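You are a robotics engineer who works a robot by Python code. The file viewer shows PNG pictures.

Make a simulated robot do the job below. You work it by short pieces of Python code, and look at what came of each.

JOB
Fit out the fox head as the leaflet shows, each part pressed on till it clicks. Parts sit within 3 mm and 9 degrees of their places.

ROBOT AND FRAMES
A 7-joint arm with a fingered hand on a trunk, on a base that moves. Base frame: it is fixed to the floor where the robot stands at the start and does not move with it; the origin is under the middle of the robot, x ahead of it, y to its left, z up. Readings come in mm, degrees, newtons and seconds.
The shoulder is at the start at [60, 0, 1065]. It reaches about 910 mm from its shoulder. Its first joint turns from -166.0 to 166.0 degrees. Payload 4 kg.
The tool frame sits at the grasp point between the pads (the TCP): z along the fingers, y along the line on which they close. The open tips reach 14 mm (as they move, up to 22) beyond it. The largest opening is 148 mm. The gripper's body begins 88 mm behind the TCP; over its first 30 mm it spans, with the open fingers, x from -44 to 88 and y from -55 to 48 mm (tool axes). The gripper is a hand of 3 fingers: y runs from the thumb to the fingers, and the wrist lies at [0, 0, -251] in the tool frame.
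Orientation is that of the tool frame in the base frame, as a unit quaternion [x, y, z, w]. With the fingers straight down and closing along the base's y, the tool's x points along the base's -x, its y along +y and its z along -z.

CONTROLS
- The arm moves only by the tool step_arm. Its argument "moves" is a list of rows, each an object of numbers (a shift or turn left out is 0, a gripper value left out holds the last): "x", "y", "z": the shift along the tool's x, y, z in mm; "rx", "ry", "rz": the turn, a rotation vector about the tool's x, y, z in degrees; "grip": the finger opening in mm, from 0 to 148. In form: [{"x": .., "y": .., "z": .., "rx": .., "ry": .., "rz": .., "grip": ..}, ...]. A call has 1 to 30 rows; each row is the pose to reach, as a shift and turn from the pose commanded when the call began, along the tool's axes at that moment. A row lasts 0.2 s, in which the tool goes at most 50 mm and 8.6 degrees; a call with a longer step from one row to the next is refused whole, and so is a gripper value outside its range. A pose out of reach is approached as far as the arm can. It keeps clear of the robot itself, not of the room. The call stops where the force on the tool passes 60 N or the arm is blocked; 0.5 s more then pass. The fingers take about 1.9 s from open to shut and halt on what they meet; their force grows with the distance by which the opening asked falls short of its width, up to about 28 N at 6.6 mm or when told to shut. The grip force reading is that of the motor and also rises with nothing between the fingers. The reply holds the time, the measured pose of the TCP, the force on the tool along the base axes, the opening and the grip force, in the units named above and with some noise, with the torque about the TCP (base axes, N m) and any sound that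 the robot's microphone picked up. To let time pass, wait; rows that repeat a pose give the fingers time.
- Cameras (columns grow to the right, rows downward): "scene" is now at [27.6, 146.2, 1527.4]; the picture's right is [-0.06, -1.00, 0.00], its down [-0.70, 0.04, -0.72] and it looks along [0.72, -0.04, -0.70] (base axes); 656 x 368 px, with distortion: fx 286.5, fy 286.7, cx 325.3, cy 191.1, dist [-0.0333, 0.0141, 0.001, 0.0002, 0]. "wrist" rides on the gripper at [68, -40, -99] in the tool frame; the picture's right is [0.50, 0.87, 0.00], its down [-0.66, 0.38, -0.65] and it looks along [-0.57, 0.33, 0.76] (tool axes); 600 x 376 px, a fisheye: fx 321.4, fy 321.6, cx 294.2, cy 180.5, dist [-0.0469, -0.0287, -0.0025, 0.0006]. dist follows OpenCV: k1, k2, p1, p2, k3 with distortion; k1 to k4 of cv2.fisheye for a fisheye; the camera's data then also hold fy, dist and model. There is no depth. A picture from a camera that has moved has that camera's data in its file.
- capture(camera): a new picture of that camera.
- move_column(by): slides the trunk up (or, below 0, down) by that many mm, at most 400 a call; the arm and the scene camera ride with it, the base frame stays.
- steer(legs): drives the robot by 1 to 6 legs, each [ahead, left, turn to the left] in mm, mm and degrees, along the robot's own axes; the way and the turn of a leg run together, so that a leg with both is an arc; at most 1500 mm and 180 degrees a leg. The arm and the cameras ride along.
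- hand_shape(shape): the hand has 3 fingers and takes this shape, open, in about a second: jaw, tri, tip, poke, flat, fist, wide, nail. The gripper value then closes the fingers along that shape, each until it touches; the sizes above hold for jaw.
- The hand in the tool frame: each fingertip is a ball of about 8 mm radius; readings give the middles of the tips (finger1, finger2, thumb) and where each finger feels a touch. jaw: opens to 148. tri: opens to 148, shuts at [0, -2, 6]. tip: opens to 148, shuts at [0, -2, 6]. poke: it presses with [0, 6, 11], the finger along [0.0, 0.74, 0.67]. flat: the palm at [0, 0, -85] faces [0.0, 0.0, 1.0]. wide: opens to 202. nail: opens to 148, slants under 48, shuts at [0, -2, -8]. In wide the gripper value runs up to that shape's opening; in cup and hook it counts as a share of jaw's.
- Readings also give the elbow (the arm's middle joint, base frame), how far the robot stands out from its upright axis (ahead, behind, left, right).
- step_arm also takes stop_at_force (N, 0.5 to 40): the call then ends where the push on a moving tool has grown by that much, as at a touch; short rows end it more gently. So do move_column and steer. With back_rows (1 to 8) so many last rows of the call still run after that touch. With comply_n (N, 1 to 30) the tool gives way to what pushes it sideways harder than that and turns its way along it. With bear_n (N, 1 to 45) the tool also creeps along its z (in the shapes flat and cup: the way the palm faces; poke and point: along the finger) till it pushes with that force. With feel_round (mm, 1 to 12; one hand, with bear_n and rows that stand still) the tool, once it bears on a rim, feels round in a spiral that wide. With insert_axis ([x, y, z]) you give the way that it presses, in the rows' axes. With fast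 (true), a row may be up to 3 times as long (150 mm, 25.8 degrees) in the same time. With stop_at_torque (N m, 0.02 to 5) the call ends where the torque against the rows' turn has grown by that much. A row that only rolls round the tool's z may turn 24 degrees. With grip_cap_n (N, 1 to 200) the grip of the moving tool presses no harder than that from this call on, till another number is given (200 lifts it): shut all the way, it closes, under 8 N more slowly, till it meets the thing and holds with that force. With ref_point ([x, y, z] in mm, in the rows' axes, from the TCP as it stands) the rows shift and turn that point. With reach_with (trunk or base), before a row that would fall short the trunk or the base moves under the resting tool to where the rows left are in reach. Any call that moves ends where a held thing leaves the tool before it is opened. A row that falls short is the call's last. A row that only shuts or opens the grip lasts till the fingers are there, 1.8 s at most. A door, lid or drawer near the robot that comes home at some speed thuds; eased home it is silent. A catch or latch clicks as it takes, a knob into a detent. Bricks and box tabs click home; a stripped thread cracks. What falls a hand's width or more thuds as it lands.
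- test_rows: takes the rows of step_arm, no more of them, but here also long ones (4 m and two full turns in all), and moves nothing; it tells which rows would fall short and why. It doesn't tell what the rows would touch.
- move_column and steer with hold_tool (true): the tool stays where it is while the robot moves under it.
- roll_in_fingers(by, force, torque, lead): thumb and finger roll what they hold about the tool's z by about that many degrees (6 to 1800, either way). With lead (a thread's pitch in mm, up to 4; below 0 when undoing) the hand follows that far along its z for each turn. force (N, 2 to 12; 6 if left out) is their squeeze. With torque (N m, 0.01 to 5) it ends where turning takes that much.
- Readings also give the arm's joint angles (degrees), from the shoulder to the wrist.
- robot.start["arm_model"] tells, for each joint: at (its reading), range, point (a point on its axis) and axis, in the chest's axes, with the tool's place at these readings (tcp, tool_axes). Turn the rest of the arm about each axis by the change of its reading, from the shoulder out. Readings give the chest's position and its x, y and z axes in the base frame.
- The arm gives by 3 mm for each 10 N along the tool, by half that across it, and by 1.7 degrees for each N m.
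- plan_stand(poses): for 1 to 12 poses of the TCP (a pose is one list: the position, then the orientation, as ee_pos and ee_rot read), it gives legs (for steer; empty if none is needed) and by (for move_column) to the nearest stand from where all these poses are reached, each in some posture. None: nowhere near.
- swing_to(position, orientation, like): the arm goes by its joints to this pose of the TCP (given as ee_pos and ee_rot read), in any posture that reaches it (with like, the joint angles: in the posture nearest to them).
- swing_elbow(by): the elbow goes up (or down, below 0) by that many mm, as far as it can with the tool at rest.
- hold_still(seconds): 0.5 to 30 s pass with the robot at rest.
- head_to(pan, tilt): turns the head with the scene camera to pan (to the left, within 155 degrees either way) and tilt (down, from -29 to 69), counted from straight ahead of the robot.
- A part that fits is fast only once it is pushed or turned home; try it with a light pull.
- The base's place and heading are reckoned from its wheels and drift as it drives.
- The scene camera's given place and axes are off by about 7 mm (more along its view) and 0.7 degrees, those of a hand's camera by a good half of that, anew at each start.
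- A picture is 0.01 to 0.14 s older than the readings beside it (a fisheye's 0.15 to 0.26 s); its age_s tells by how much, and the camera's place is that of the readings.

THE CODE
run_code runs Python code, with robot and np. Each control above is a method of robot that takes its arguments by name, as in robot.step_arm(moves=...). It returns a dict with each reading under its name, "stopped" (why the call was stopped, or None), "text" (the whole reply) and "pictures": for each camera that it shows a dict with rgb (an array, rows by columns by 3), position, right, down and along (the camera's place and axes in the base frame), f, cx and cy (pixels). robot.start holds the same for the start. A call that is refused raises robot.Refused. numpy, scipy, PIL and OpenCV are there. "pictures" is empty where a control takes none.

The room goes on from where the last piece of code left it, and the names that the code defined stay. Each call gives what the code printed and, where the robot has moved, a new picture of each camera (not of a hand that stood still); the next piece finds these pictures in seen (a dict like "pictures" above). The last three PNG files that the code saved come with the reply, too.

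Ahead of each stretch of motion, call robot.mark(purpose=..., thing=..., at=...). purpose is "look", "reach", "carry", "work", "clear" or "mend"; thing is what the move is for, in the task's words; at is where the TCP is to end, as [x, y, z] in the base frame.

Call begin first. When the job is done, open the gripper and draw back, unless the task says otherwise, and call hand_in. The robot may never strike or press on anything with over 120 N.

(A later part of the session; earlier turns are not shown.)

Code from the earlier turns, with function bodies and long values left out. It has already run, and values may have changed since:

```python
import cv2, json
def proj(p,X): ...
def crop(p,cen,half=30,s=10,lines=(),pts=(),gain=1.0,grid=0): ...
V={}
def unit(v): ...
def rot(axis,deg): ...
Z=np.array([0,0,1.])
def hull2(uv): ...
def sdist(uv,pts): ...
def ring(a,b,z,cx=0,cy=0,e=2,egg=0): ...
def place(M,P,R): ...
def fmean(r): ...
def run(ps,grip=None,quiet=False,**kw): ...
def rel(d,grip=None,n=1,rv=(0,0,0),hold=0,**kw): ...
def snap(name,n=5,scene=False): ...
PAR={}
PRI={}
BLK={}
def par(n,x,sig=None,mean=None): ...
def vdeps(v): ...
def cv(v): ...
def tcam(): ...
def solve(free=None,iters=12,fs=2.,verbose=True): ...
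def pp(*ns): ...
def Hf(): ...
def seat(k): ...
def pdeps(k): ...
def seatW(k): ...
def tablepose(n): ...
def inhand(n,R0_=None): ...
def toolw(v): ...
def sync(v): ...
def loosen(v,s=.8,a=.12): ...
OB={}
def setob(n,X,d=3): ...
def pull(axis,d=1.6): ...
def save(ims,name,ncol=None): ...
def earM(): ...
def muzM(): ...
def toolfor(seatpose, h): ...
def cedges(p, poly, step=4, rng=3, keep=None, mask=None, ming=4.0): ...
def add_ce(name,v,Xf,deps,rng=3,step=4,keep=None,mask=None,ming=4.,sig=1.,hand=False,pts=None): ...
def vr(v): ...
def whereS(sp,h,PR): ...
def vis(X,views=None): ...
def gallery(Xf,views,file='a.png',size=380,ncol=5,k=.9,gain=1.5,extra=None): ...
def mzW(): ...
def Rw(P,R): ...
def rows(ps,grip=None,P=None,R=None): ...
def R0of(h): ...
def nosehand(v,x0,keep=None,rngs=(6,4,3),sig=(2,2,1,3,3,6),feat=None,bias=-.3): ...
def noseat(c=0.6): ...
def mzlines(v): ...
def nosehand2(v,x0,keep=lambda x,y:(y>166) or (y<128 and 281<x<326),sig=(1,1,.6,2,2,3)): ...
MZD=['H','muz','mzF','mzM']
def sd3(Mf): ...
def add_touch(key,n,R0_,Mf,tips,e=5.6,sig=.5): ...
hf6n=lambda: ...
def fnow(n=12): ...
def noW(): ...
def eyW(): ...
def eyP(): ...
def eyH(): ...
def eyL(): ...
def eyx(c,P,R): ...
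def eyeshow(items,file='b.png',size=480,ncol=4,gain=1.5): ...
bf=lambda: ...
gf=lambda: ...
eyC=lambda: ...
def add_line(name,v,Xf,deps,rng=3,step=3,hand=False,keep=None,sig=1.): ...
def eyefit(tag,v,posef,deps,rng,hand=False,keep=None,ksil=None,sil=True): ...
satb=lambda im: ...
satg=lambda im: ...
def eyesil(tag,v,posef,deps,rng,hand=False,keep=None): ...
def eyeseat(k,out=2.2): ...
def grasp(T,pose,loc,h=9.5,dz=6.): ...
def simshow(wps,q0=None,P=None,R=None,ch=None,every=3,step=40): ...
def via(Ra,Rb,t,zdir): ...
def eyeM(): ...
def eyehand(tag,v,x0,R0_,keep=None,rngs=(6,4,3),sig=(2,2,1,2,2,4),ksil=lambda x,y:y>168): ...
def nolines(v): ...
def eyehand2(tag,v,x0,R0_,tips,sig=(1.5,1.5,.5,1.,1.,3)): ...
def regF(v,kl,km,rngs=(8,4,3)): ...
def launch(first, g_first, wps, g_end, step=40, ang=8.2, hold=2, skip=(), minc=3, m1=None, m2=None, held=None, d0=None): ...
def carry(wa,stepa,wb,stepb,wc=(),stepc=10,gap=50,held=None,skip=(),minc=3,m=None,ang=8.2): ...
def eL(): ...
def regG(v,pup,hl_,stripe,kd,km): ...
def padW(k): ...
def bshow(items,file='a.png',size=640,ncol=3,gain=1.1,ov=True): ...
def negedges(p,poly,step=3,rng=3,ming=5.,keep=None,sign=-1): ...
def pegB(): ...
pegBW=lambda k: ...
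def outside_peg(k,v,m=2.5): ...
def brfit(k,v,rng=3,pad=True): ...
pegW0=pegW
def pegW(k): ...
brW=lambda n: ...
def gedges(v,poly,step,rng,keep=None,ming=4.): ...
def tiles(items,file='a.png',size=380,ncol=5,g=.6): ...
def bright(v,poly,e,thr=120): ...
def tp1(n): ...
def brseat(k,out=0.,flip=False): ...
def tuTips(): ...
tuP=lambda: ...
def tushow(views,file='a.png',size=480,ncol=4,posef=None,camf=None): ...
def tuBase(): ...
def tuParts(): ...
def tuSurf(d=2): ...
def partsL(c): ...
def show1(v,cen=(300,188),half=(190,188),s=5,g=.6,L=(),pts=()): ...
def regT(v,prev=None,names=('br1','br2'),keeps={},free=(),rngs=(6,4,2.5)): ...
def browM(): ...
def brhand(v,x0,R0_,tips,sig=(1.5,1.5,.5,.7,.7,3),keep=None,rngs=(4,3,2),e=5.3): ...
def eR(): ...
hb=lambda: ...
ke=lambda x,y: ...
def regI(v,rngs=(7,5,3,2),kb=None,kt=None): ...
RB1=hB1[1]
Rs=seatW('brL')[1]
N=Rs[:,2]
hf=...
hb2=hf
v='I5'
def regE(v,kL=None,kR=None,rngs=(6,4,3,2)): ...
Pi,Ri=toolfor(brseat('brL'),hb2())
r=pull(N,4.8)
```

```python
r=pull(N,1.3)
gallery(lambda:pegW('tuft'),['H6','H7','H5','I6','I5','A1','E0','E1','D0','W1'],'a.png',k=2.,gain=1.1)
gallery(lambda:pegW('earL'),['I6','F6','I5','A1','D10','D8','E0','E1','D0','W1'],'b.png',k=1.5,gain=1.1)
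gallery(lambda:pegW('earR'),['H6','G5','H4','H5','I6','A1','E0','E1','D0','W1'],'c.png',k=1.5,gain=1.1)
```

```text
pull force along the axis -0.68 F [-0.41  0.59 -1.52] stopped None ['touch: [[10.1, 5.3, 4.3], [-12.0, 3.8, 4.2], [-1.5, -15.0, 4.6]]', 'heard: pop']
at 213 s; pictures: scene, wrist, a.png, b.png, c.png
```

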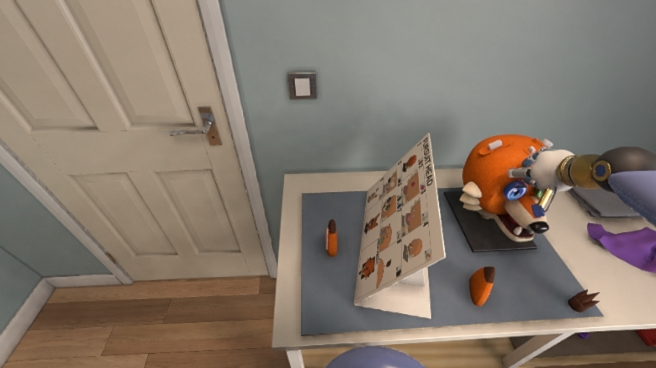

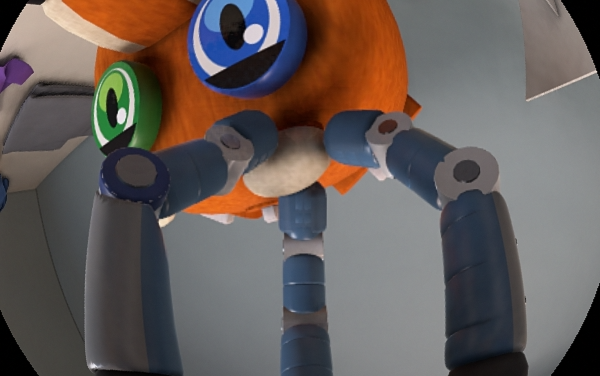

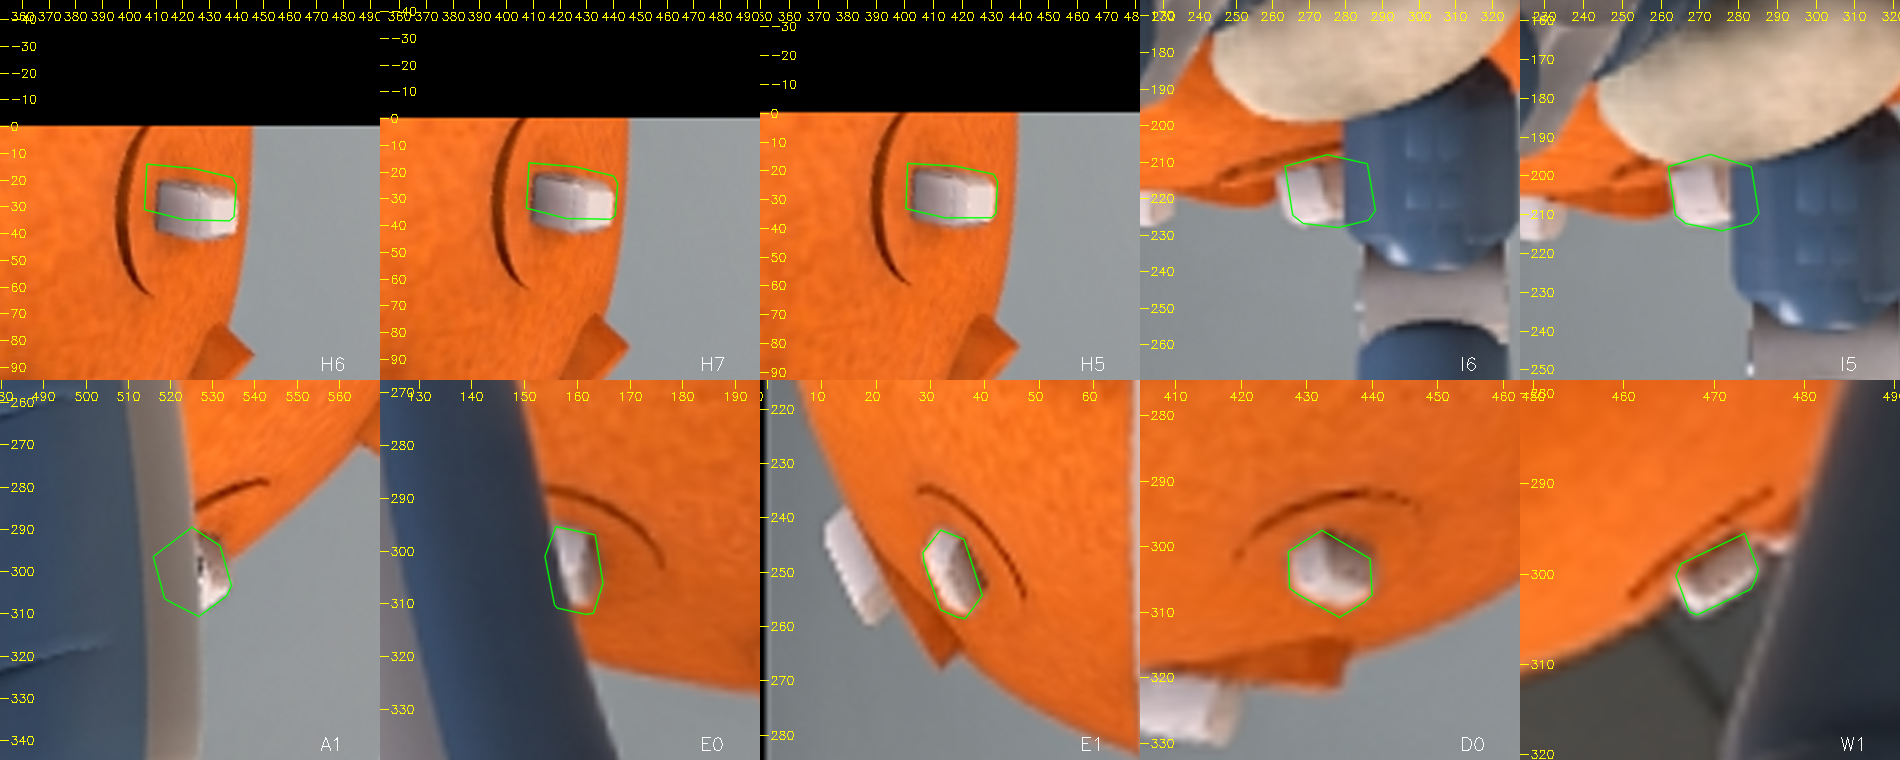

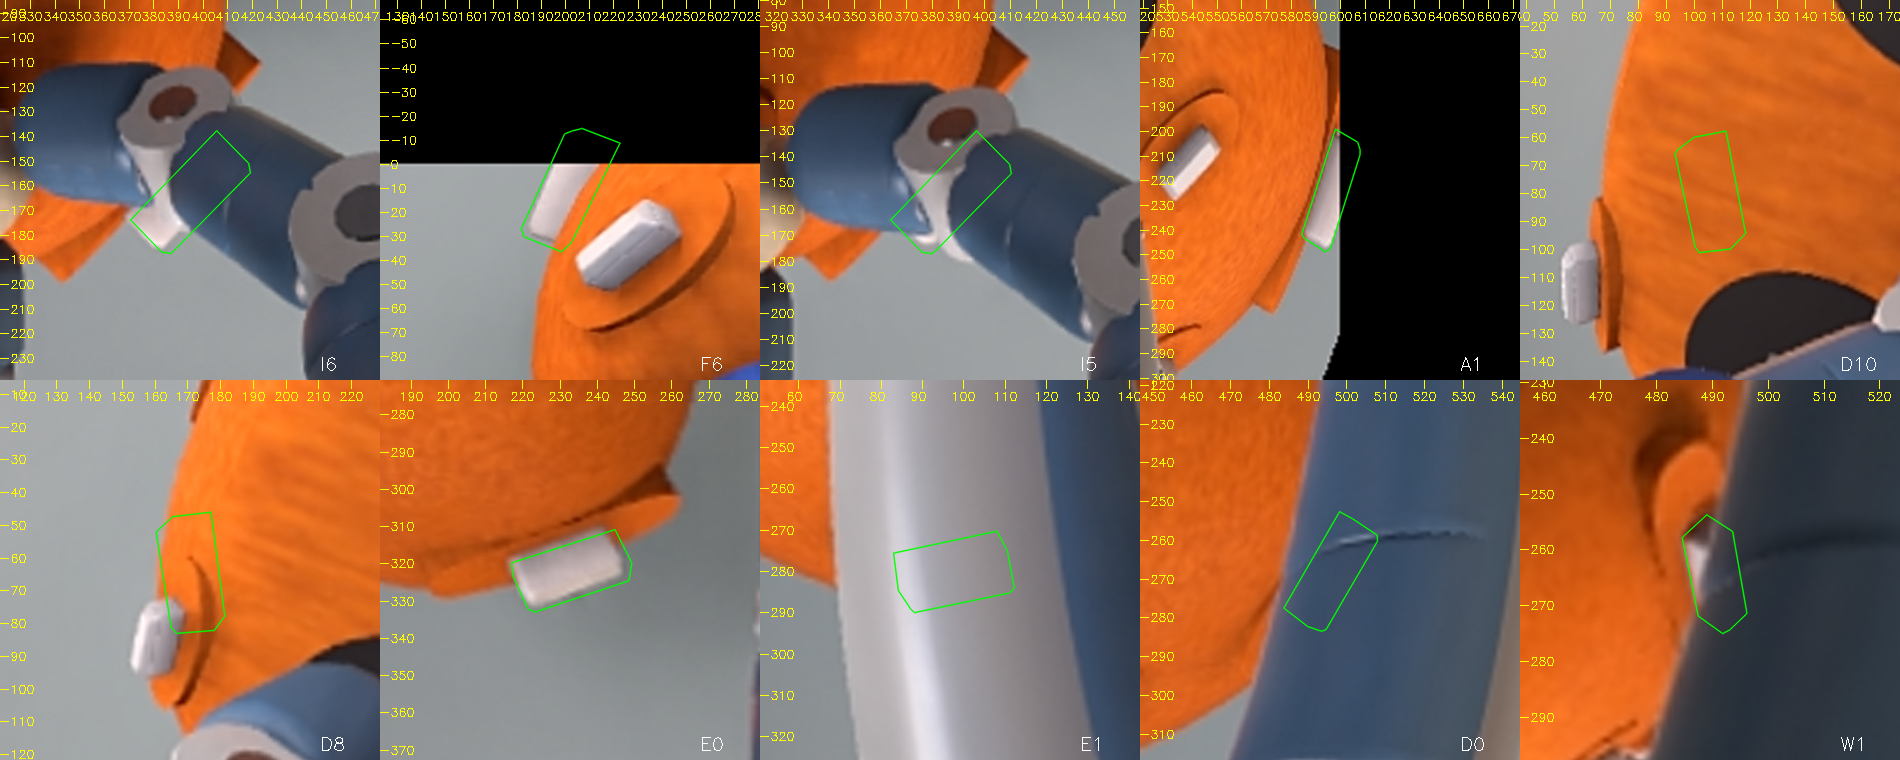

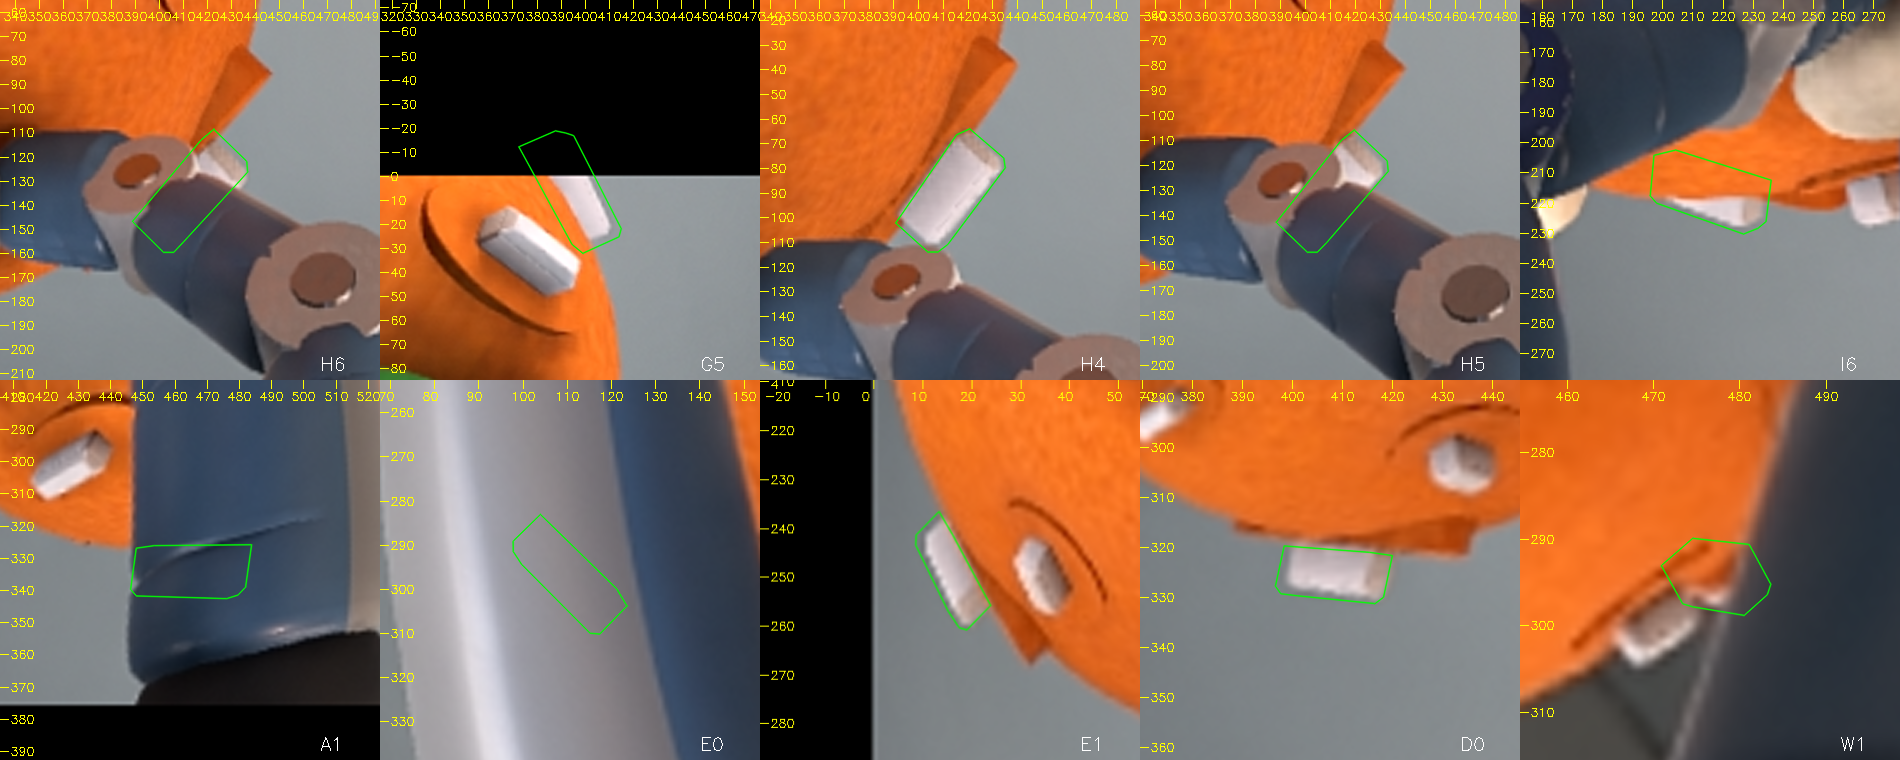

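```python
snap('I8',4)
for v in('I6','I7','I8'):
    loosen(v,3,.3);PAR['v'+v][:]=PAR['vI5']
    for rng in(6,4,3,2):
        eyefit('grF',v,eR,['H','eye','grF'],rng,keep=lambda x,y:y<140);eyefit('blF',v,eL,['H','eye','blF'],rng,keep=lambda x,y:y<106)
        solve(['v'+v],verbose=False)
    print(v,{k:round(float(np.sqrt(np.mean(BLK[k][1]()**2))),1) for k in BLK if k.endswith('_'+v) and 'eyP' in k})
    hh=brhand(v,PAR['hI4'],RB1,V[v]['p']['r']['fingertips'],sig=(.7,.7,.7,1.,1.,2),rngs=(3,2),keep=lambda x,y:(y>177 or (x>300 and y>163) or (283<x<321 and y<140)),e=5.9)
    whereS(brseat('brL'),hh(),toolw(v));whereS(brseat('brL'),hb2(),toolw(v))
save([show1(v,(295,150),(60,55),5,g=.6,L=[hull2(proj(cv(v),padW('brL')))[0]]) for v in('I6','I7','I8')],'a.png',3)
for v in('H6','H7'):
    loosen(v,3,.3);PAR['v'+v][:]=PAR['vH5']
    for rng in(6,4,3,2):
        eyefit('grF',v,eR,['H','eye','grF'],rng,keep=lambda x,y: y<107+(245-x)*.42)
        add_ce('muz',v,lambda:place(muzM(),*mzW()),MZD,rng,6,lambda x,y:62<x<140 and y>95,sig=1.5)
        solve(['v'+v],verbose=False)
    print(v);whereS(brseat('brR'),hb(),toolw(v))
```

```text
I6 {'ce_eyPgrF_I6': 0.2, 'ce_eyPblF_I6': 0.2}
hI6 [-6.21 -4.74 15.59  0.44 -0.6   1.26] +- [0.27 0.19 0.33 0.94 0.93 0.87]
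{'ce_eySgrF_I6': 0.9, 'ce_eyWgrF_I6': 0.3, 'ce_eyPgrF_I6': 0.2, 'ce_eyHgrF_I6': 0.3, 'ce_eyLgrF_I6': 0.2, 'ce_eySblF_I6': 0.3, 'ce_eyWblF_I6': 0.1, 'ce_eyPblF_I6': 0.2, 'ce_eyHblF_I6': 0.1, 'ce_eyLblF_I6': 0.1, 'touch_I6': 0.6, 'ce_held_I6': 0.3}
tips [5.51 5.07 4.57]
part in seat frame [-0.06  0.67  0.88] rot [0.19 1.22 2.  ]
part in seat frame [-0.1  -0.02 -0.39] rot [-0.16  0.09 -0.02]
I7 {'ce_eyPgrF_I7': 0.2, 'ce_eyPblF_I7': 0.2}
hI7 [-6.04 -4.75 16.18  0.23 -0.66  1.14] +- [0.26 0.19 0.32 0.94 0.94 0.89]
{'ce_eySgrF_I7': 0.9, 'ce_eyWgrF_I7': 0.3, 'ce_eyPgrF_I7': 0.2, 'ce_eyHgrF_I7': 0.3, 'ce_eyLgrF_I7': 0.2, 'ce_eySblF_I7': 0.3, 'ce_eyWblF_I7': 0.1, 'ce_eyPblF_I7': 0.2, 'ce_eyHblF_I7': 0.2, 'ce_eyLblF_I7': 0.1, 'touch_I7': 0.9, 'ce_held_I7': 0.3}
tips [6.15 5.36 4.55]
part in seat frame [0.05 0.69 0.93] rot [0.12 1.08 2.17]
part in seat frame [-0.12 -0.09  0.25] rot [-0.02  0.02  0.02]
I8 {'ce_eyPgrF_I8': 0.2, 'ce_eyPblF_I8': 0.1}
hI8 [-6.03 -4.84 16.4  -0.16 -0.33  1.88] +- [0.25 0.18 0.31 0.94 0.94 0.88]
{'ce_eySgrF_I8': 0.9, 'ce_eyWgrF_I8': 0.3, 'ce_eyPgrF_I8': 0.2, 'ce_eyHgrF_I8': 0.3, 'ce_eyLgrF_I8': 0.2, 'ce_eySblF_I8': 0.3, 'ce_eyWblF_I8': 0.1, 'ce_eyPblF_I8': 0.1, 'ce_eyHblF_I8': 0.2, 'ce_eyLblF_I8': 0.1, 'touch_I8': 0.8, 'ce_held_I8': 0.3}
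tips [5.87 5.07 4.49]
part in seat frame [-0.27  0.58  3.98] rot [-0.14  0.6   1.42]
part in seat frame [-0.39 -0.29  3.52] rot [-0.11  0.02  0.01]
H6
part in seat frame [-0.78  0.35 -1.11] rot [0.   0.32 0.18]
H7
part in seat frame [-0.59  0.43 -0.51] rot [0.03 0.34 0.23]
at 213 s; pictures: a.png
```

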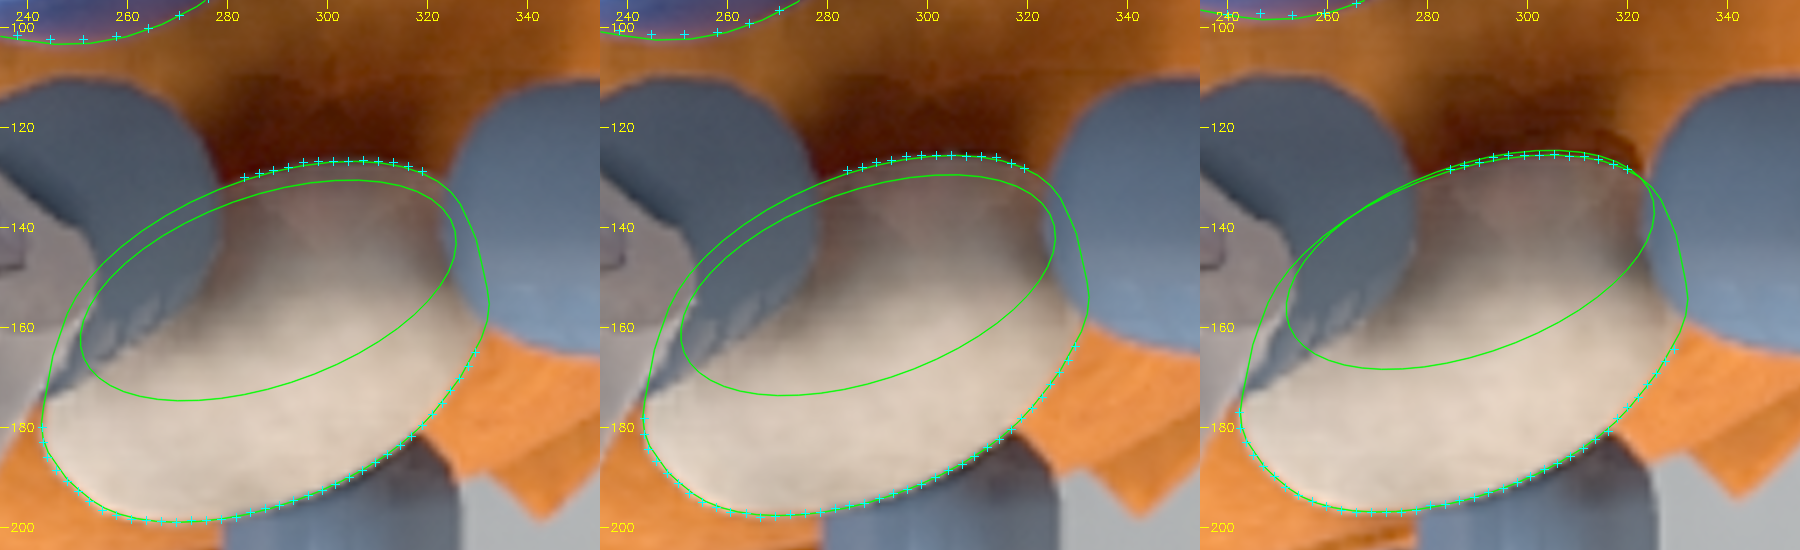

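```python
sync('I8');h8=inhand('hI8',RB1)
Pi,Ri=toolfor(brseat('brL'),hb2());Pi=Pi+Rs[:,1]*.1
robot.mark(purpose='mend',thing='second cream brow',at=Rw(Pi,Ri)[0].tolist())
r=run([Rw(Pi+N*d,Ri) for d in (6,9,10.5,10.5)],quiet=True);print(r['stopped'],[l for l in r['text'].split('\n') if 'heard' in l],fmean(r))
r=run([Rw(Pi+N*d,Ri) for d in (9,7.5,6,4.5,3,1.5,0,-1.2,-2.2,-3.2,-4)],stop_at_force=7.5)
print(Rs.T@fmean(r))
snap('I9',3)
```

```text
None [] [-0.6 -0.3 -0.1]
{'stopped': None, 'ee_pos': [774.5, -56.7, 1079.0], 'ee_rot': [0.389, 0.822, 0.182, 0.374], 'ft_force': [-2.9, -1.5, 4.3], 'ft_torque': [-0.05, 0.02, -0.03], 'finger_gap': 26.5, 'gripper_force': 8.1, 'joint angles': [-75.4, -54.8, -90.3, 101.1, -59.1, 34.3, -33.9], 'elbow': [260.3, -43.9, 1260.6]}
['touch: [[9.0, 6.1, 4.4], [-13.4, 4.8, 5.3], [-1.9, -13.8, 4.3]]', "joints allow a turn about the tool's z of: [280.0, -150.0]", 'heard: snap']
err [-0.9  -1.67  1.47] [0.04 0.04 0.11] tips [[14.8, 9.1, 4.4], [-15.7, 9.8, 5.2], [-0.5, -19.4, 5.2]]
[-1.57 -1.23  5.02]
at 216 s; pictures: scene, wrist
```

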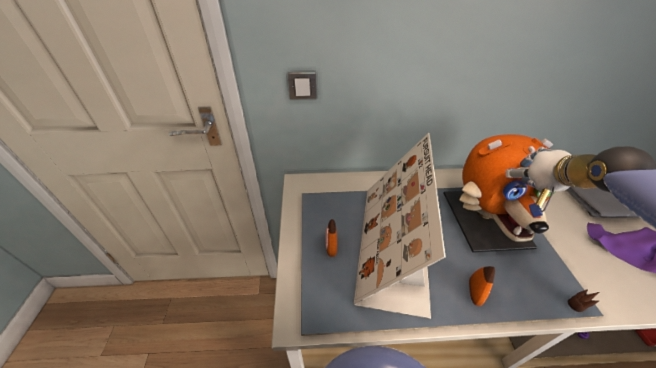

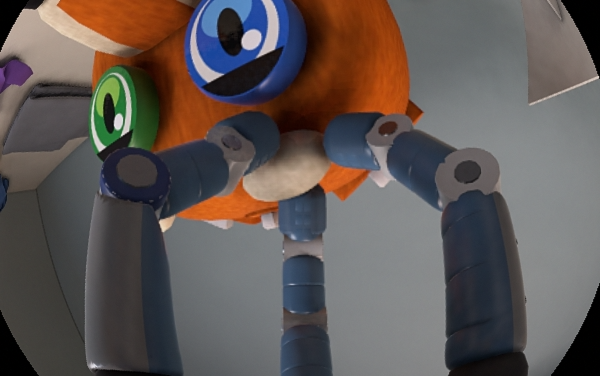

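```python
robot.mark(purpose='work',thing='second cream brow',at=Rw(Pi+N*2,Ri)[0].tolist())
r=rel(N*5.9,n=3,hold=3,quiet=True);F=fmean(r);print(F,Rs.T@F,[l for l in r['text'].split('\n') if 'heard' in l or 'mean' in l])
snap('I10',3)
for v in('I9','I10'):
    loosen(v,3,.3);PAR['v'+v][:]=PAR['vI5']
    for rng in(6,4,3,2):
        eyefit('grF',v,eR,['H','eye','grF'],rng,keep=lambda x,y:y<140);eyefit('blF',v,eL,['H','eye','blF'],rng,keep=lambda x,y:y<106)
        solve(['v'+v],verbose=False)
    import io,contextlib
    with contextlib.redirect_stdout(io.StringIO()):
        hh=brhand(v,PAR['hI6'],RB1,V[v]['p']['r']['fingertips'],sig=(.7,.7,.7,1.,1.,2),rngs=(3,2),keep=lambda x,y:(y>177 or (x>300 and y>163) or (283<x<321 and y<140)),e=5.9)
    print(v,PAR['h'+v]);whereS(brseat('brL'),hh(),toolw(v));whereS(brseat('brL'),hb2(),toolw(v))
```

```text
[ 3.68 -1.24 -1.67] [-1.4  -0.98 -3.87] ['mean force: [3.68, -1.24, -1.67]']
I9 [-6.79 -4.72 14.85  0.94 -0.75  2.02]
part in seat frame [0.09 0.94 1.24] rot [0.77 1.67 1.34]
part in seat frame [ 0.52  0.61 -0.77] rot [0.08 0.15 0.08]
I10 [-6.52 -4.83 15.96  0.71 -0.55  2.24]
part in seat frame [0.24 1.28 1.57] rot [0.97 1.27 1.15]
part in seat frame [0.52 0.71 0.67] rot [0.37 0.04 0.11]
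at 218 s; pictures: scene, wrist
```

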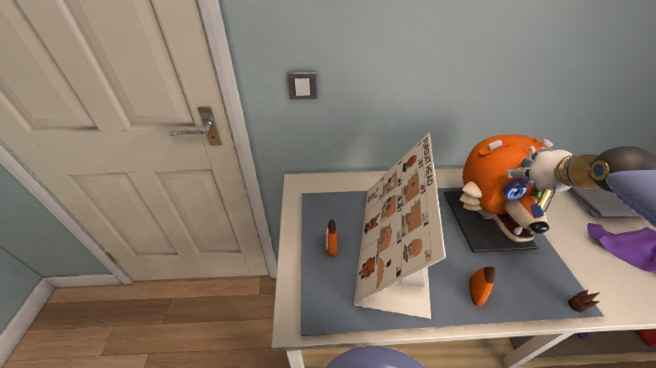

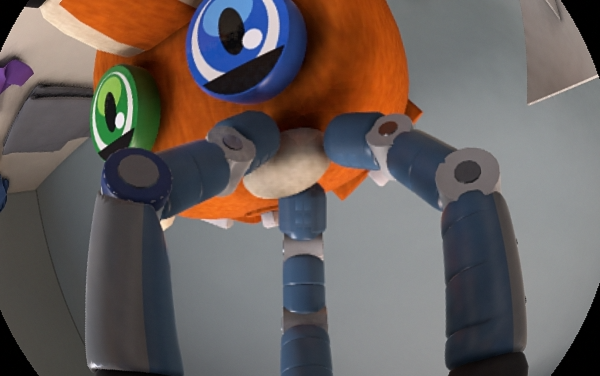

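```python
def pegO(S):
    l,w,h,ch=S;s=np.array([[1,1],[1,-1],[-1,-1],[-1,1]])/2;e=min(l,w)*.1
    oc=lambda L,W,z:np.vstack([np.c_[s*[L-2*e,W],np.full(4,z)],np.c_[s*[L,W-2*e],np.full(4,z)]])
    return np.vstack([oc(l,w,0),oc(l,w,h-ch),oc(l-1.4*ch,w-1.4*ch,h)])
def pegW(k): return pegBW(k) if k.startswith('br') else (place(pegO(PAR[pdeps(k)[1]]),*seatW(k)) if k in('tuft','earL','earR') else pegW0(k))
par('tuPad',[16.],[3.]);par('eaPad',[37.,14.5,2.3],[4,3,.4])
def padW(k):
    if k.startswith('br'): a,b,_,_=PAR['brPad'];return place(ring(a,b,0),*seatW(k))
    if k=='tuft': return place(ring(PAR['tuPad'][0],PAR['tuPad'][0],0),*seatW(k))
    a,b,e=PAR['eaPad'];return place(ring(a,b,0,e=e),*seatW(k))
TI=[('tuft',v) for v in('H5','H6','H7','I5','I6','E0','E1','D0','W1')]
bshow(TI,'a.png')
```

```text
at 218 s; pictures: a.png
```

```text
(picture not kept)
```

```python
for k in [k for k in BLK if k.startswith(('c_tuft','c_ear'))]: del BLK[k]
def pegfit(k,v,rng,kp=None,kd=None,pad='neg',sig=1.):
    D=['H']+pdeps(k)[:2];PDn='tuPad' if k=='tuft' else 'eaPad'
    if kp is not False: add_ce(k,v,lambda:pegW(k),D,rng,2.,kp,sig=sig)
    if kd is not False:
        eq=hull2(proj(cv(v),pegW(k)))[1];op=lambda x,y:(np.array([x,y])@eq[:,:2].T+eq[:,2]).max()>2 and (kd is None or kd(x,y))
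        poly=hull2(proj(cv(v),padW(k)))[0]
        e=negedges(V[v]['p'],poly,2.5,rng,6.,op) if pad=='neg' else cedges(V[v]['p'],poly,2.5,rng,op,None,6.)
        add_ce(k+'pad',v,lambda:padW(k),D[:2]+[PDn],pts=e,sig=sig)
TK={'H5':(None,lambda x,y:x<402),'H6':(None,lambda x,y:x<409),'H7':(None,lambda x,y:x<408),'I5':(lambda x,y:x<276 and y>199,lambda x,y:x<258 and y<200),'I6':(lambda x,y:x<277,lambda x,y:x<277 and y<213),
'E0':(lambda x,y:x>158,lambda x,y:x>156 and y<303),'E1':(None,lambda x,y:y<1.3*x+204),'D0':(None,lambda x,y:y<301),'W1':(lambda x,y:x<473 or y>299,False)}
for rng in(3,2.5,1.5):
    for v,(kp,kd) in TK.items(): pegfit('tuft',v,rng,kp,kd,sig=1.5 if v in('E0','E1','D0','W1') else 1.)
    solve(['tuf','tufS','tuPad','vH5','vH6','vH7','vI5','vI6','vE0','vE1','vD0']);pp('tuf','tufS','tuPad')
bshow(TI,'a.png')
EI=[('earR','H4'),('earR','H5'),('earR','D0'),('earR','E1'),('earL','E0'),('earL','I6'),('earL','I4'),('earL','A1'),('earL','W1')]
bshow(EI,'b.png')
```

```text
no edges tuftpad I6
cost 255.9 iters 4 N 56
tuf [55.52 75.83  5.67] +- [0.42 0.24 0.91]
tufS [14.77  8.49  9.68  2.1 ] +- [0.53 0.13 0.26 0.26]
tuPad [16.86] +- [0.27]
no edges tuftpad I5
no edges tuftpad I6
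cost 261.0 iters 4 N 56
tuf [55.5  75.71  4.96] +- [0.41 0.23 0.77]
tufS [14.77  8.55  9.82  2.17] +- [0.52 0.14 0.26 0.25]
tuPad [16.86] +- [0.22]
no edges tuftpad I5
no edges tuftpad I6
cost 248.9 iters 2 N 56
tuf [55.53 75.6   4.8 ] +- [0.41 0.24 0.81]
tufS [14.58  8.6   9.97  2.26] +- [0.53 0.13 0.26 0.25]
tuPad [16.82] +- [0.23]
at 218 s; pictures: a.png, b.png
```

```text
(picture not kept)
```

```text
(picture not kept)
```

```python
par('earX',[0.,0.],[5.,5.])
seat0=seat
def seat(k):
    if k.startswith('ear'):
        sg=1 if k[-1]=='L' else -1;A,B=np.eye(3)[0],np.eye(3)[1];a,b,z,t=PAR['ear'];yw,pt=PAR['earX']
        return np.array([a,sg*b,z]),rot(A,-sg*t)@rot(B,-pt)@rot(Z,sg*yw)@np.array([B,-A,Z]).T
    return seat0(k)
PAR['eaPad'][:]=[41,15.5,2.3];PRI['eaPad']=(np.array([41,15.5,2.3]),np.array([4,2,.4]))
PAR['ear'][:]=[94,70.5,63.3,28]
TP={('earR','H4'):[(439.7,38)],('earR','H5'):[(439.8,81)],('earR','D0'):[(435,321.7),(388.3,316.3)],('earR','E1'):[(32,267.5)],('earL','E0'):[(262.7,302.5),(195,328)],('earL','I6'):[(423.5,110),(342.7,199)],('earL','I4'):[(407.3,85.5)],('earL','A1'):[(572,273.5)],('earL','W1'):[(488,241),(481,247),(479.5,254)]}
DE=['H','ear','earX']
def tipblk(k,v,q):
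    q=np.array(q,float)
    def f():
        uv=proj(cv(v),padW(k));return np.concatenate([uv[np.linalg.norm(uv-p,axis=1).argmin()]-p for p in q])*0 if False else np.r_[sdist(uv,q),(np.abs((uv-uv.mean(0))@unit(q[0]-uv.mean(0))).max()-np.linalg.norm(q[0]-uv.mean(0)))*(v!='W1')]/.5
    BLK['tip_%s_%s'%(k,v)]=(vdeps(v)+DE+['eaPad'],f)
for (k,v),q in TP.items(): tipblk(k,v,q)
for k in [k for k in BLK if k.startswith('Lep')]: del BLK[k]
solve(['ear','earX','eaPad']);pp('ear','earX','eaPad')
EK={('earR','H4'):(None,lambda x,y:y<64 or (y>100 and y<108)),('earR','H5'):(lambda x,y:x>415 and y<125,lambda x,y:y<106),('earR','D0'):(lambda x,y:y>321.5,False),('earR','E1'):(lambda x,y:x<.55*(y-238)+12.5,False),('earL','E0'):(None,lambda x,y:x>240 or y>325),('earL','I6'):(lambda x,y:y>175 and x<390,lambda x,y:y<119 or y>176),('earL','I4'):(False,lambda x,y:y<108),('earL','A1'):(lambda x,y:x<596,False),('earR','G5'):(lambda x,y:x>402,False),('earL','F6'):(lambda x,y:x<195,False)}
for rng in(3,2,1.5):
    for (k,v),(kp,kd) in EK.items():
        pegfit(k,v,rng,kp,kd,pad='any')
        for kk in('ce_%s_%s'%(k,v),'ce_%spad_%s'%(k,v)):
            if kk in BLK and 'earX' not in BLK[kk][0]: BLK[kk]=(BLK[kk][0]+['earX'],BLK[kk][1])
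    solve(['ear','earX','earS','eaPad','vH4','vH5','vI4','vI6','vE0','vE1','vD0']);pp('ear','earX','earS','eaPad')
bshow(EI,'b.png')
```

```text
cost 15.4 iters 6 N 9
ear [96.77 70.19 62.81 30.33] +- [0.66 0.18 0.21 0.3 ]
earX [ 0.05 -1.14] +- [1.09 1.89]
eaPad [41.03 16.8   2.47] +- [0.19 1.4  0.29]
cost 358.3 iters 4 N 55
ear [95.82 69.7  62.84 30.16] +- [0.36 0.14 0.12 0.16]
earX [-0.65 -0.85] +- [0.92 0.48]
earS [29.99 11.04 13.63  1.71] +- [0.31 0.84 0.16 0.32]
eaPad [41.03 16.67  2.66] +- [0.2  0.92 0.21]
cost 342.8 iters 3 N 55
ear [95.94 69.79 62.89 30.04] +- [0.36 0.14 0.13 0.17]
earX [-0.42 -0.5 ] +- [0.91 0.49]
earS [30.14 10.41 13.66  1.83] +- [0.32 0.86 0.16 0.32]
eaPad [41.04 16.48  2.65] +- [0.2  0.89 0.2 ]
cost 308.4 iters 4 N 55
ear [96.08 69.86 62.99 29.91] +- [0.35 0.14 0.13 0.16]
earX [-0.14 -0.27] +- [0.88 0.47]
earS [30.35  9.82 13.66  1.84] +- [0.32 0.86 0.17 0.33]
eaPad [41.03 16.27  2.68] +- [0.2  0.88 0.2 ]
at 218 s; pictures: b.png
```

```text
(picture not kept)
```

```python
PAR['earX'][:]=0;PRI['earX']=(np.zeros(2),np.array([.5,.5]))
for k in('tuft','earL','earR'): setob('peg_'+k,pegW(k),2)
eaW=lambda n:place(earM(),*tablepose(n))
for n in('ea1','ea2'): print(vis(eaW(n).mean(0))[:24])
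def gal2(Xf,views,file,size=480,ncol=4,g=.6,extra=None):
    ims=[]
    for v in views:
        uv=proj(cv(v),Xf());half=int(min(200,np.ptp(uv,axis=0).max()*.6+3))
        p=dict(V[v]['p']);p['rgbf']=255*(np.maximum(p['rgbf'],0)/255)**g
        im=cv2.resize(crop(p,(uv.max(0)+uv.min(0))/2,half,size/2/half,[hull2(uv)[0]]+(extra(cv(v)) if extra else []),grid=20),(size,size));cv2.putText(im,v,(size-60,size-10),0,.6,(255,255,255),1);ims.append(im)
    save(ims,file,ncol)
gal2(lambda:eaW('ea1'),[v for d,v in vis(eaW('ea1').mean(0))[:12]],'a.png')
gal2(lambda:eaW('ea2'),[v for d,v in vis(eaW('ea2').mean(0))[:12]],'b.png')
```

```text
[(89, 'W7'), (90, 'W8'), (97, 'W5'), (97, 'W6'), (125, 'E4'), (127, 'E3'), (133, 'C3'), (133, 'C4'), (148, 'C2'), (150, 'E2'), (226, 'G3'), (228, 'C1'), (228, 'G2'), (244, 'G1'), (247, 'D2'), (355, 'W2'), (492, 'E1'), (559, 'F6'), (559, 'F7'), (561, 'F5'), (566, 'F4'), (604, 'E0'), (622, 'D8'), (699, 'W0')]
[(110, 'F2'), (112, 'F3'), (140, 'F1'), (165, 'B1'), (368, 'E0'), (382, 'D0'), (471, 'W7'), (471, 'W8'), (475, 'W10'), (475, 'W9'), (482, 'W5'), (482, 'W6'), (495, 'W4'), (513, 'W1'), (525, 'E4'), (527, 'E3'), (529, 'W3'), (534, 'E2'), (556, 'C1'), (646, 'W0'), (654, 'W2'), (797, 'SA2'), (797, 'SA3'), (797, 'SB1')]
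at 218 s; pictures: a.png, b.png
```

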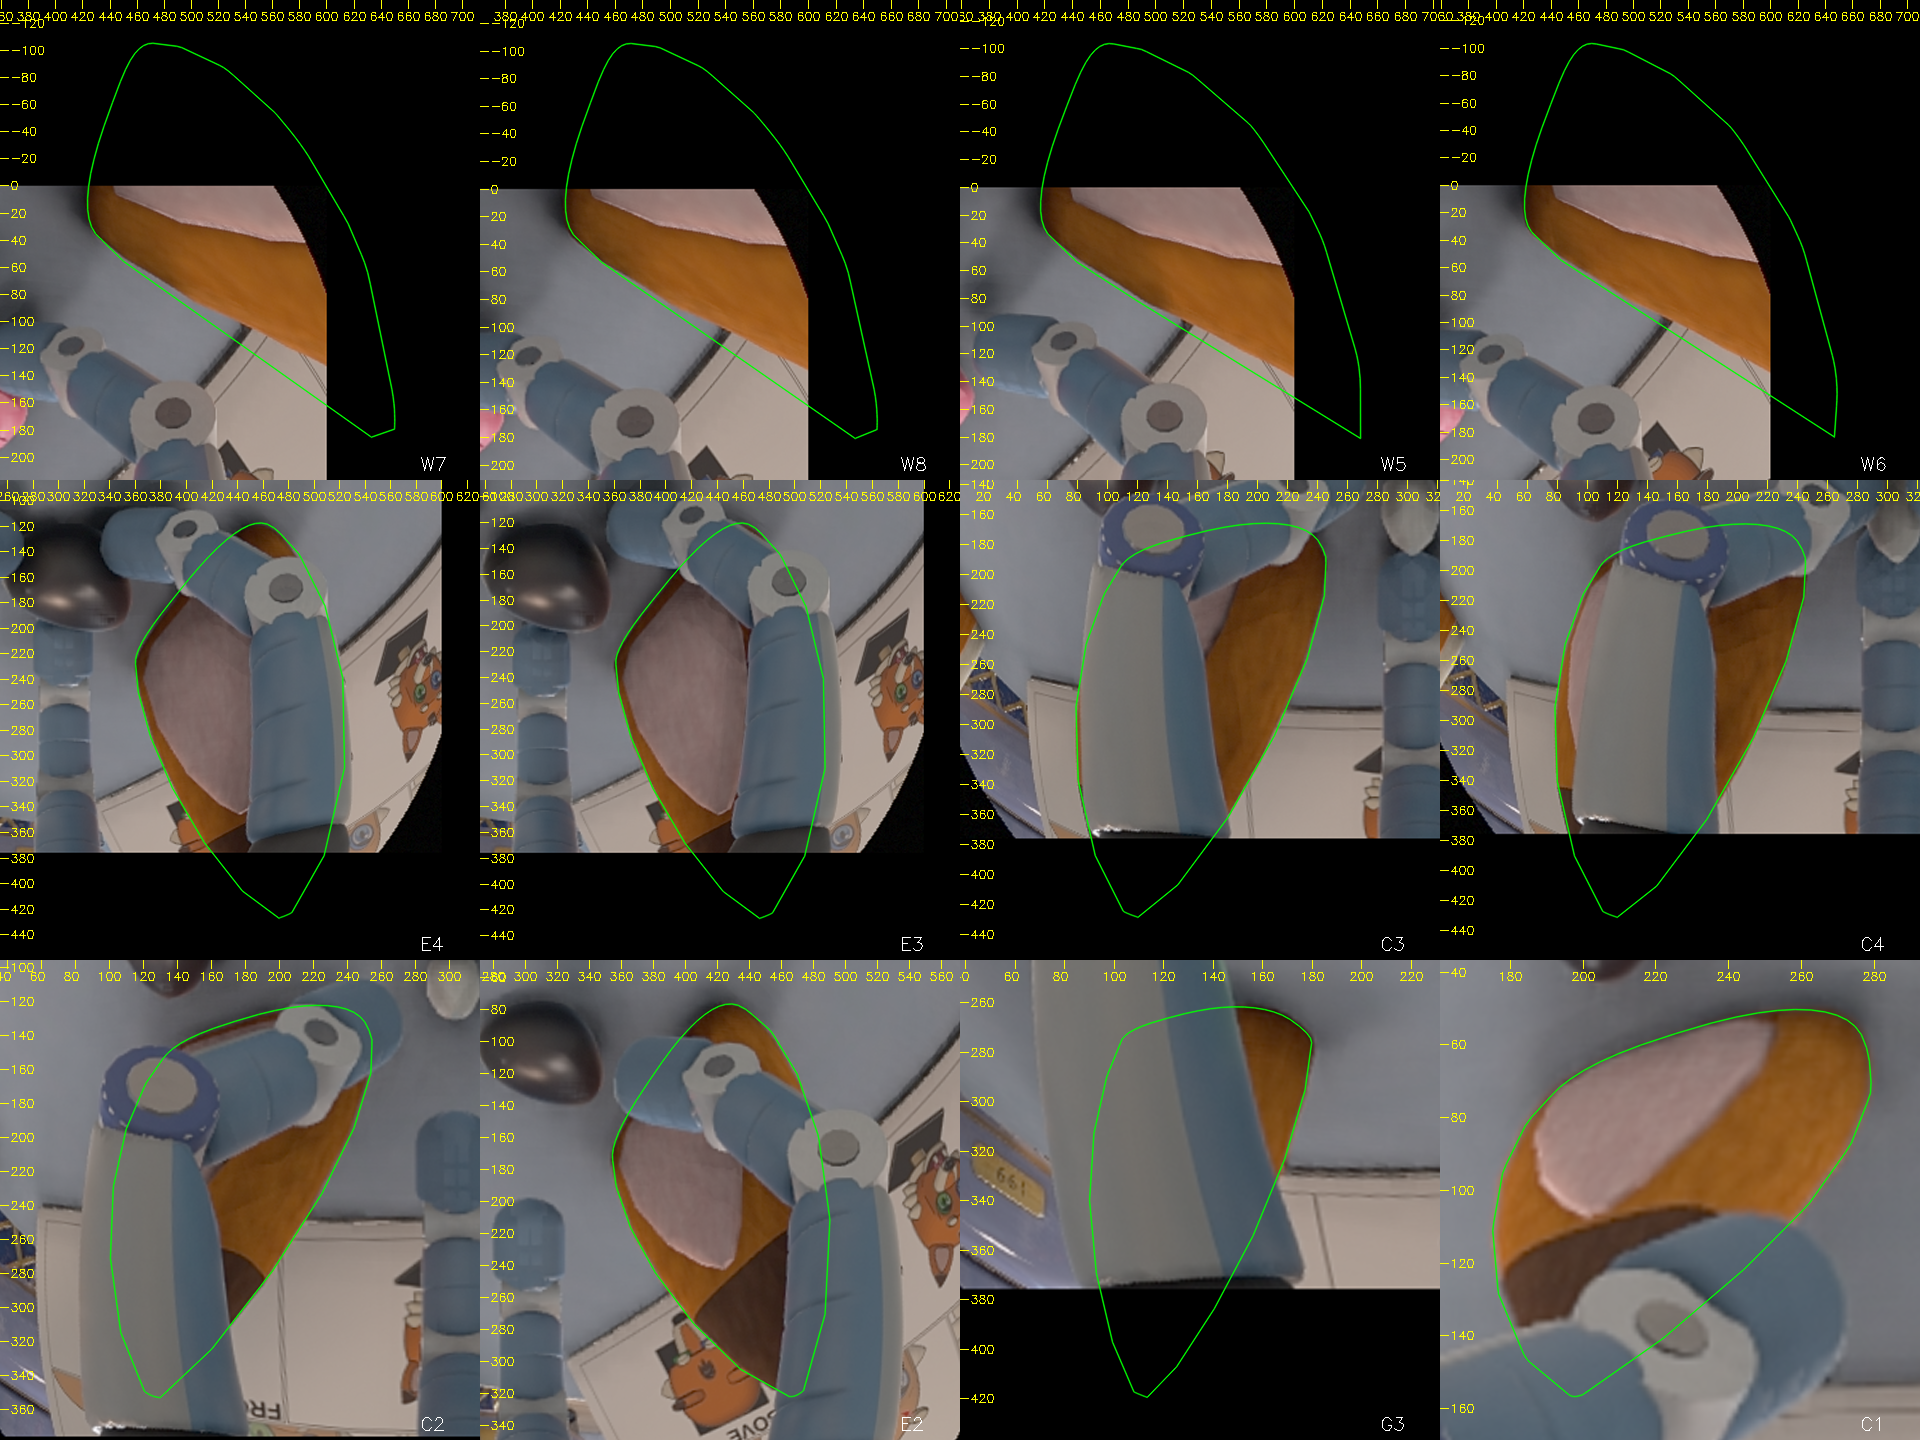

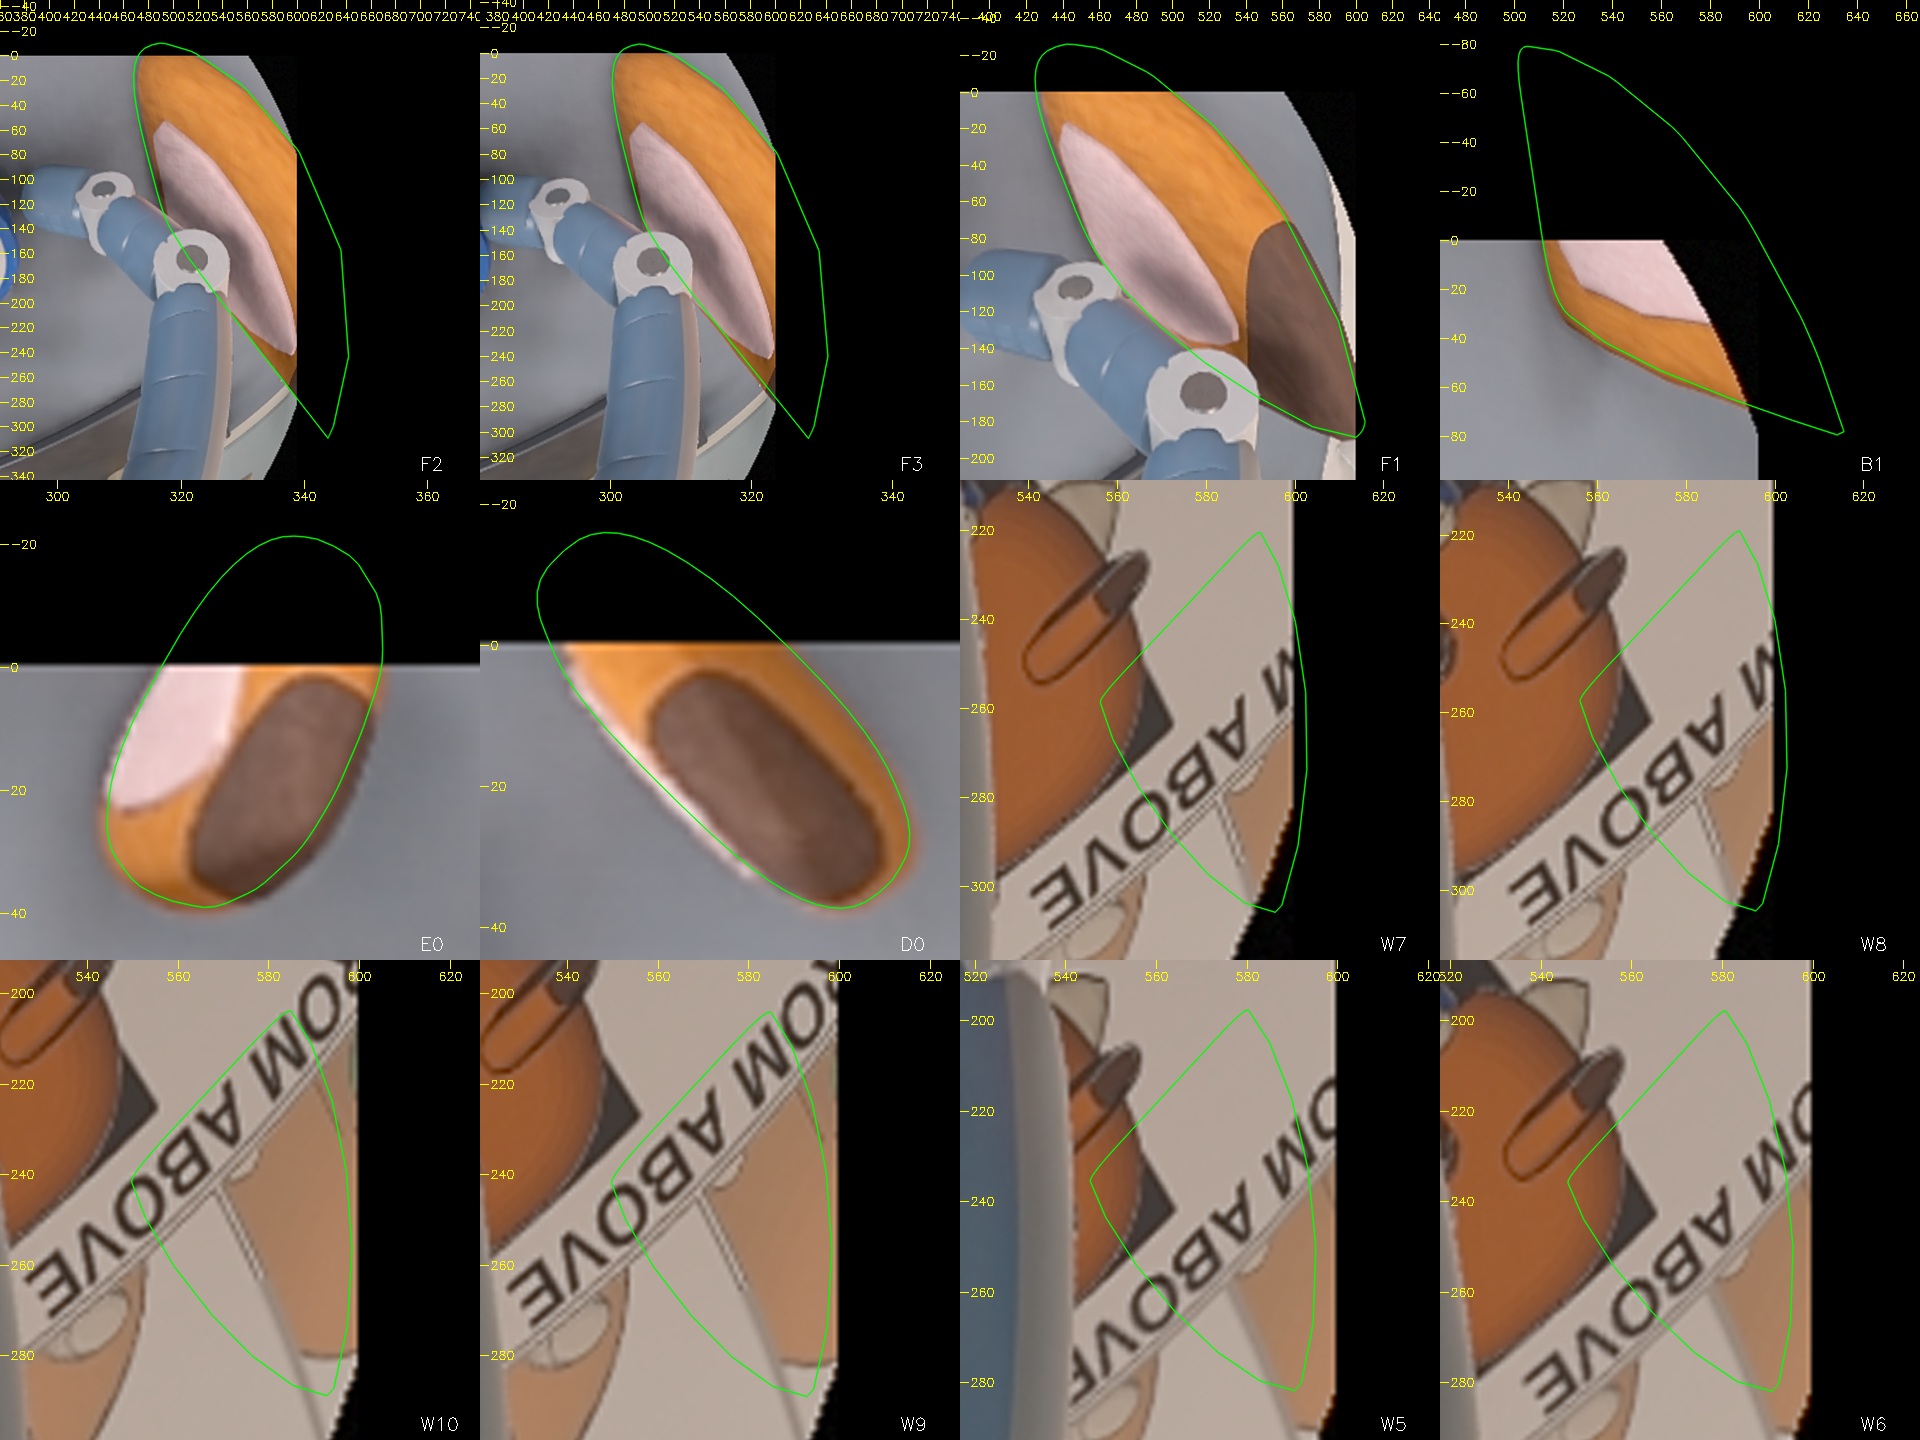

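```python
HA_,HB_=Hf()[1][:,0],Hf()[1][:,1]
def floormap(v,z=0.,ar=(-400,1100),br=(-1800,700),res=3.):
    aa=np.arange(ar[1],ar[0],-res);bb=np.arange(br[1],br[0],-res);A_,B_=np.meshgrid(aa,bb,indexing='ij')
    X=A_[...,None]*HA_+B_[...,None]*HB_+Z*z;c=cv(v);uv=proj(c,X.reshape(-1,3)).reshape(*A_.shape,2).astype(np.float32)
    d=X-c['position'];ok=(d@c['along'])/np.linalg.norm(d,axis=2)>.35
    src=255*(np.maximum(V[v]['p']['rgbf'],0)/255)**.7
    im=cv2.remap(src.astype(np.float32),uv[...,0],uv[...,1],cv2.INTER_LINEAR);im[~ok]=0;im=np.clip(im,0,255).astype(np.uint8).copy()
    T=lambda a,b:(int((br[1]-b)/res),int((ar[1]-a)/res))
    for b in(190,-90,-300): cv2.rectangle(im,T(225+310,b+330),T(225-348,b-330),(0,255,0),1)
    for b in range(-1500,700,500): cv2.putText(im,str(b),T(1050,b),0,.45,(255,255,0),1)
    for a in range(0,1100,500): cv2.putText(im,str(a),T(a,690),0,.45,(255,255,0),1)
    cv2.putText(im,v,(700,480),0,.7,(255,255,255),1);return im
save([floormap(v) for v in('H1','I1','A1','A3','SF1','S1')],'a.png',2)
save([show1(v,(300,188),(300,188),1.6,g=.7) for v in('H1','A1','A3','D0','E0','W1')],'b.png',2) if False else None
save([crop(V[v]['p'],(300,188),(300,188),1.6,gain=1.4) for v in('H1','A1','F1','D0','E0','B1')],'b.png',2)
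```

```text
at 218 s; pictures: a.png, b.png
```

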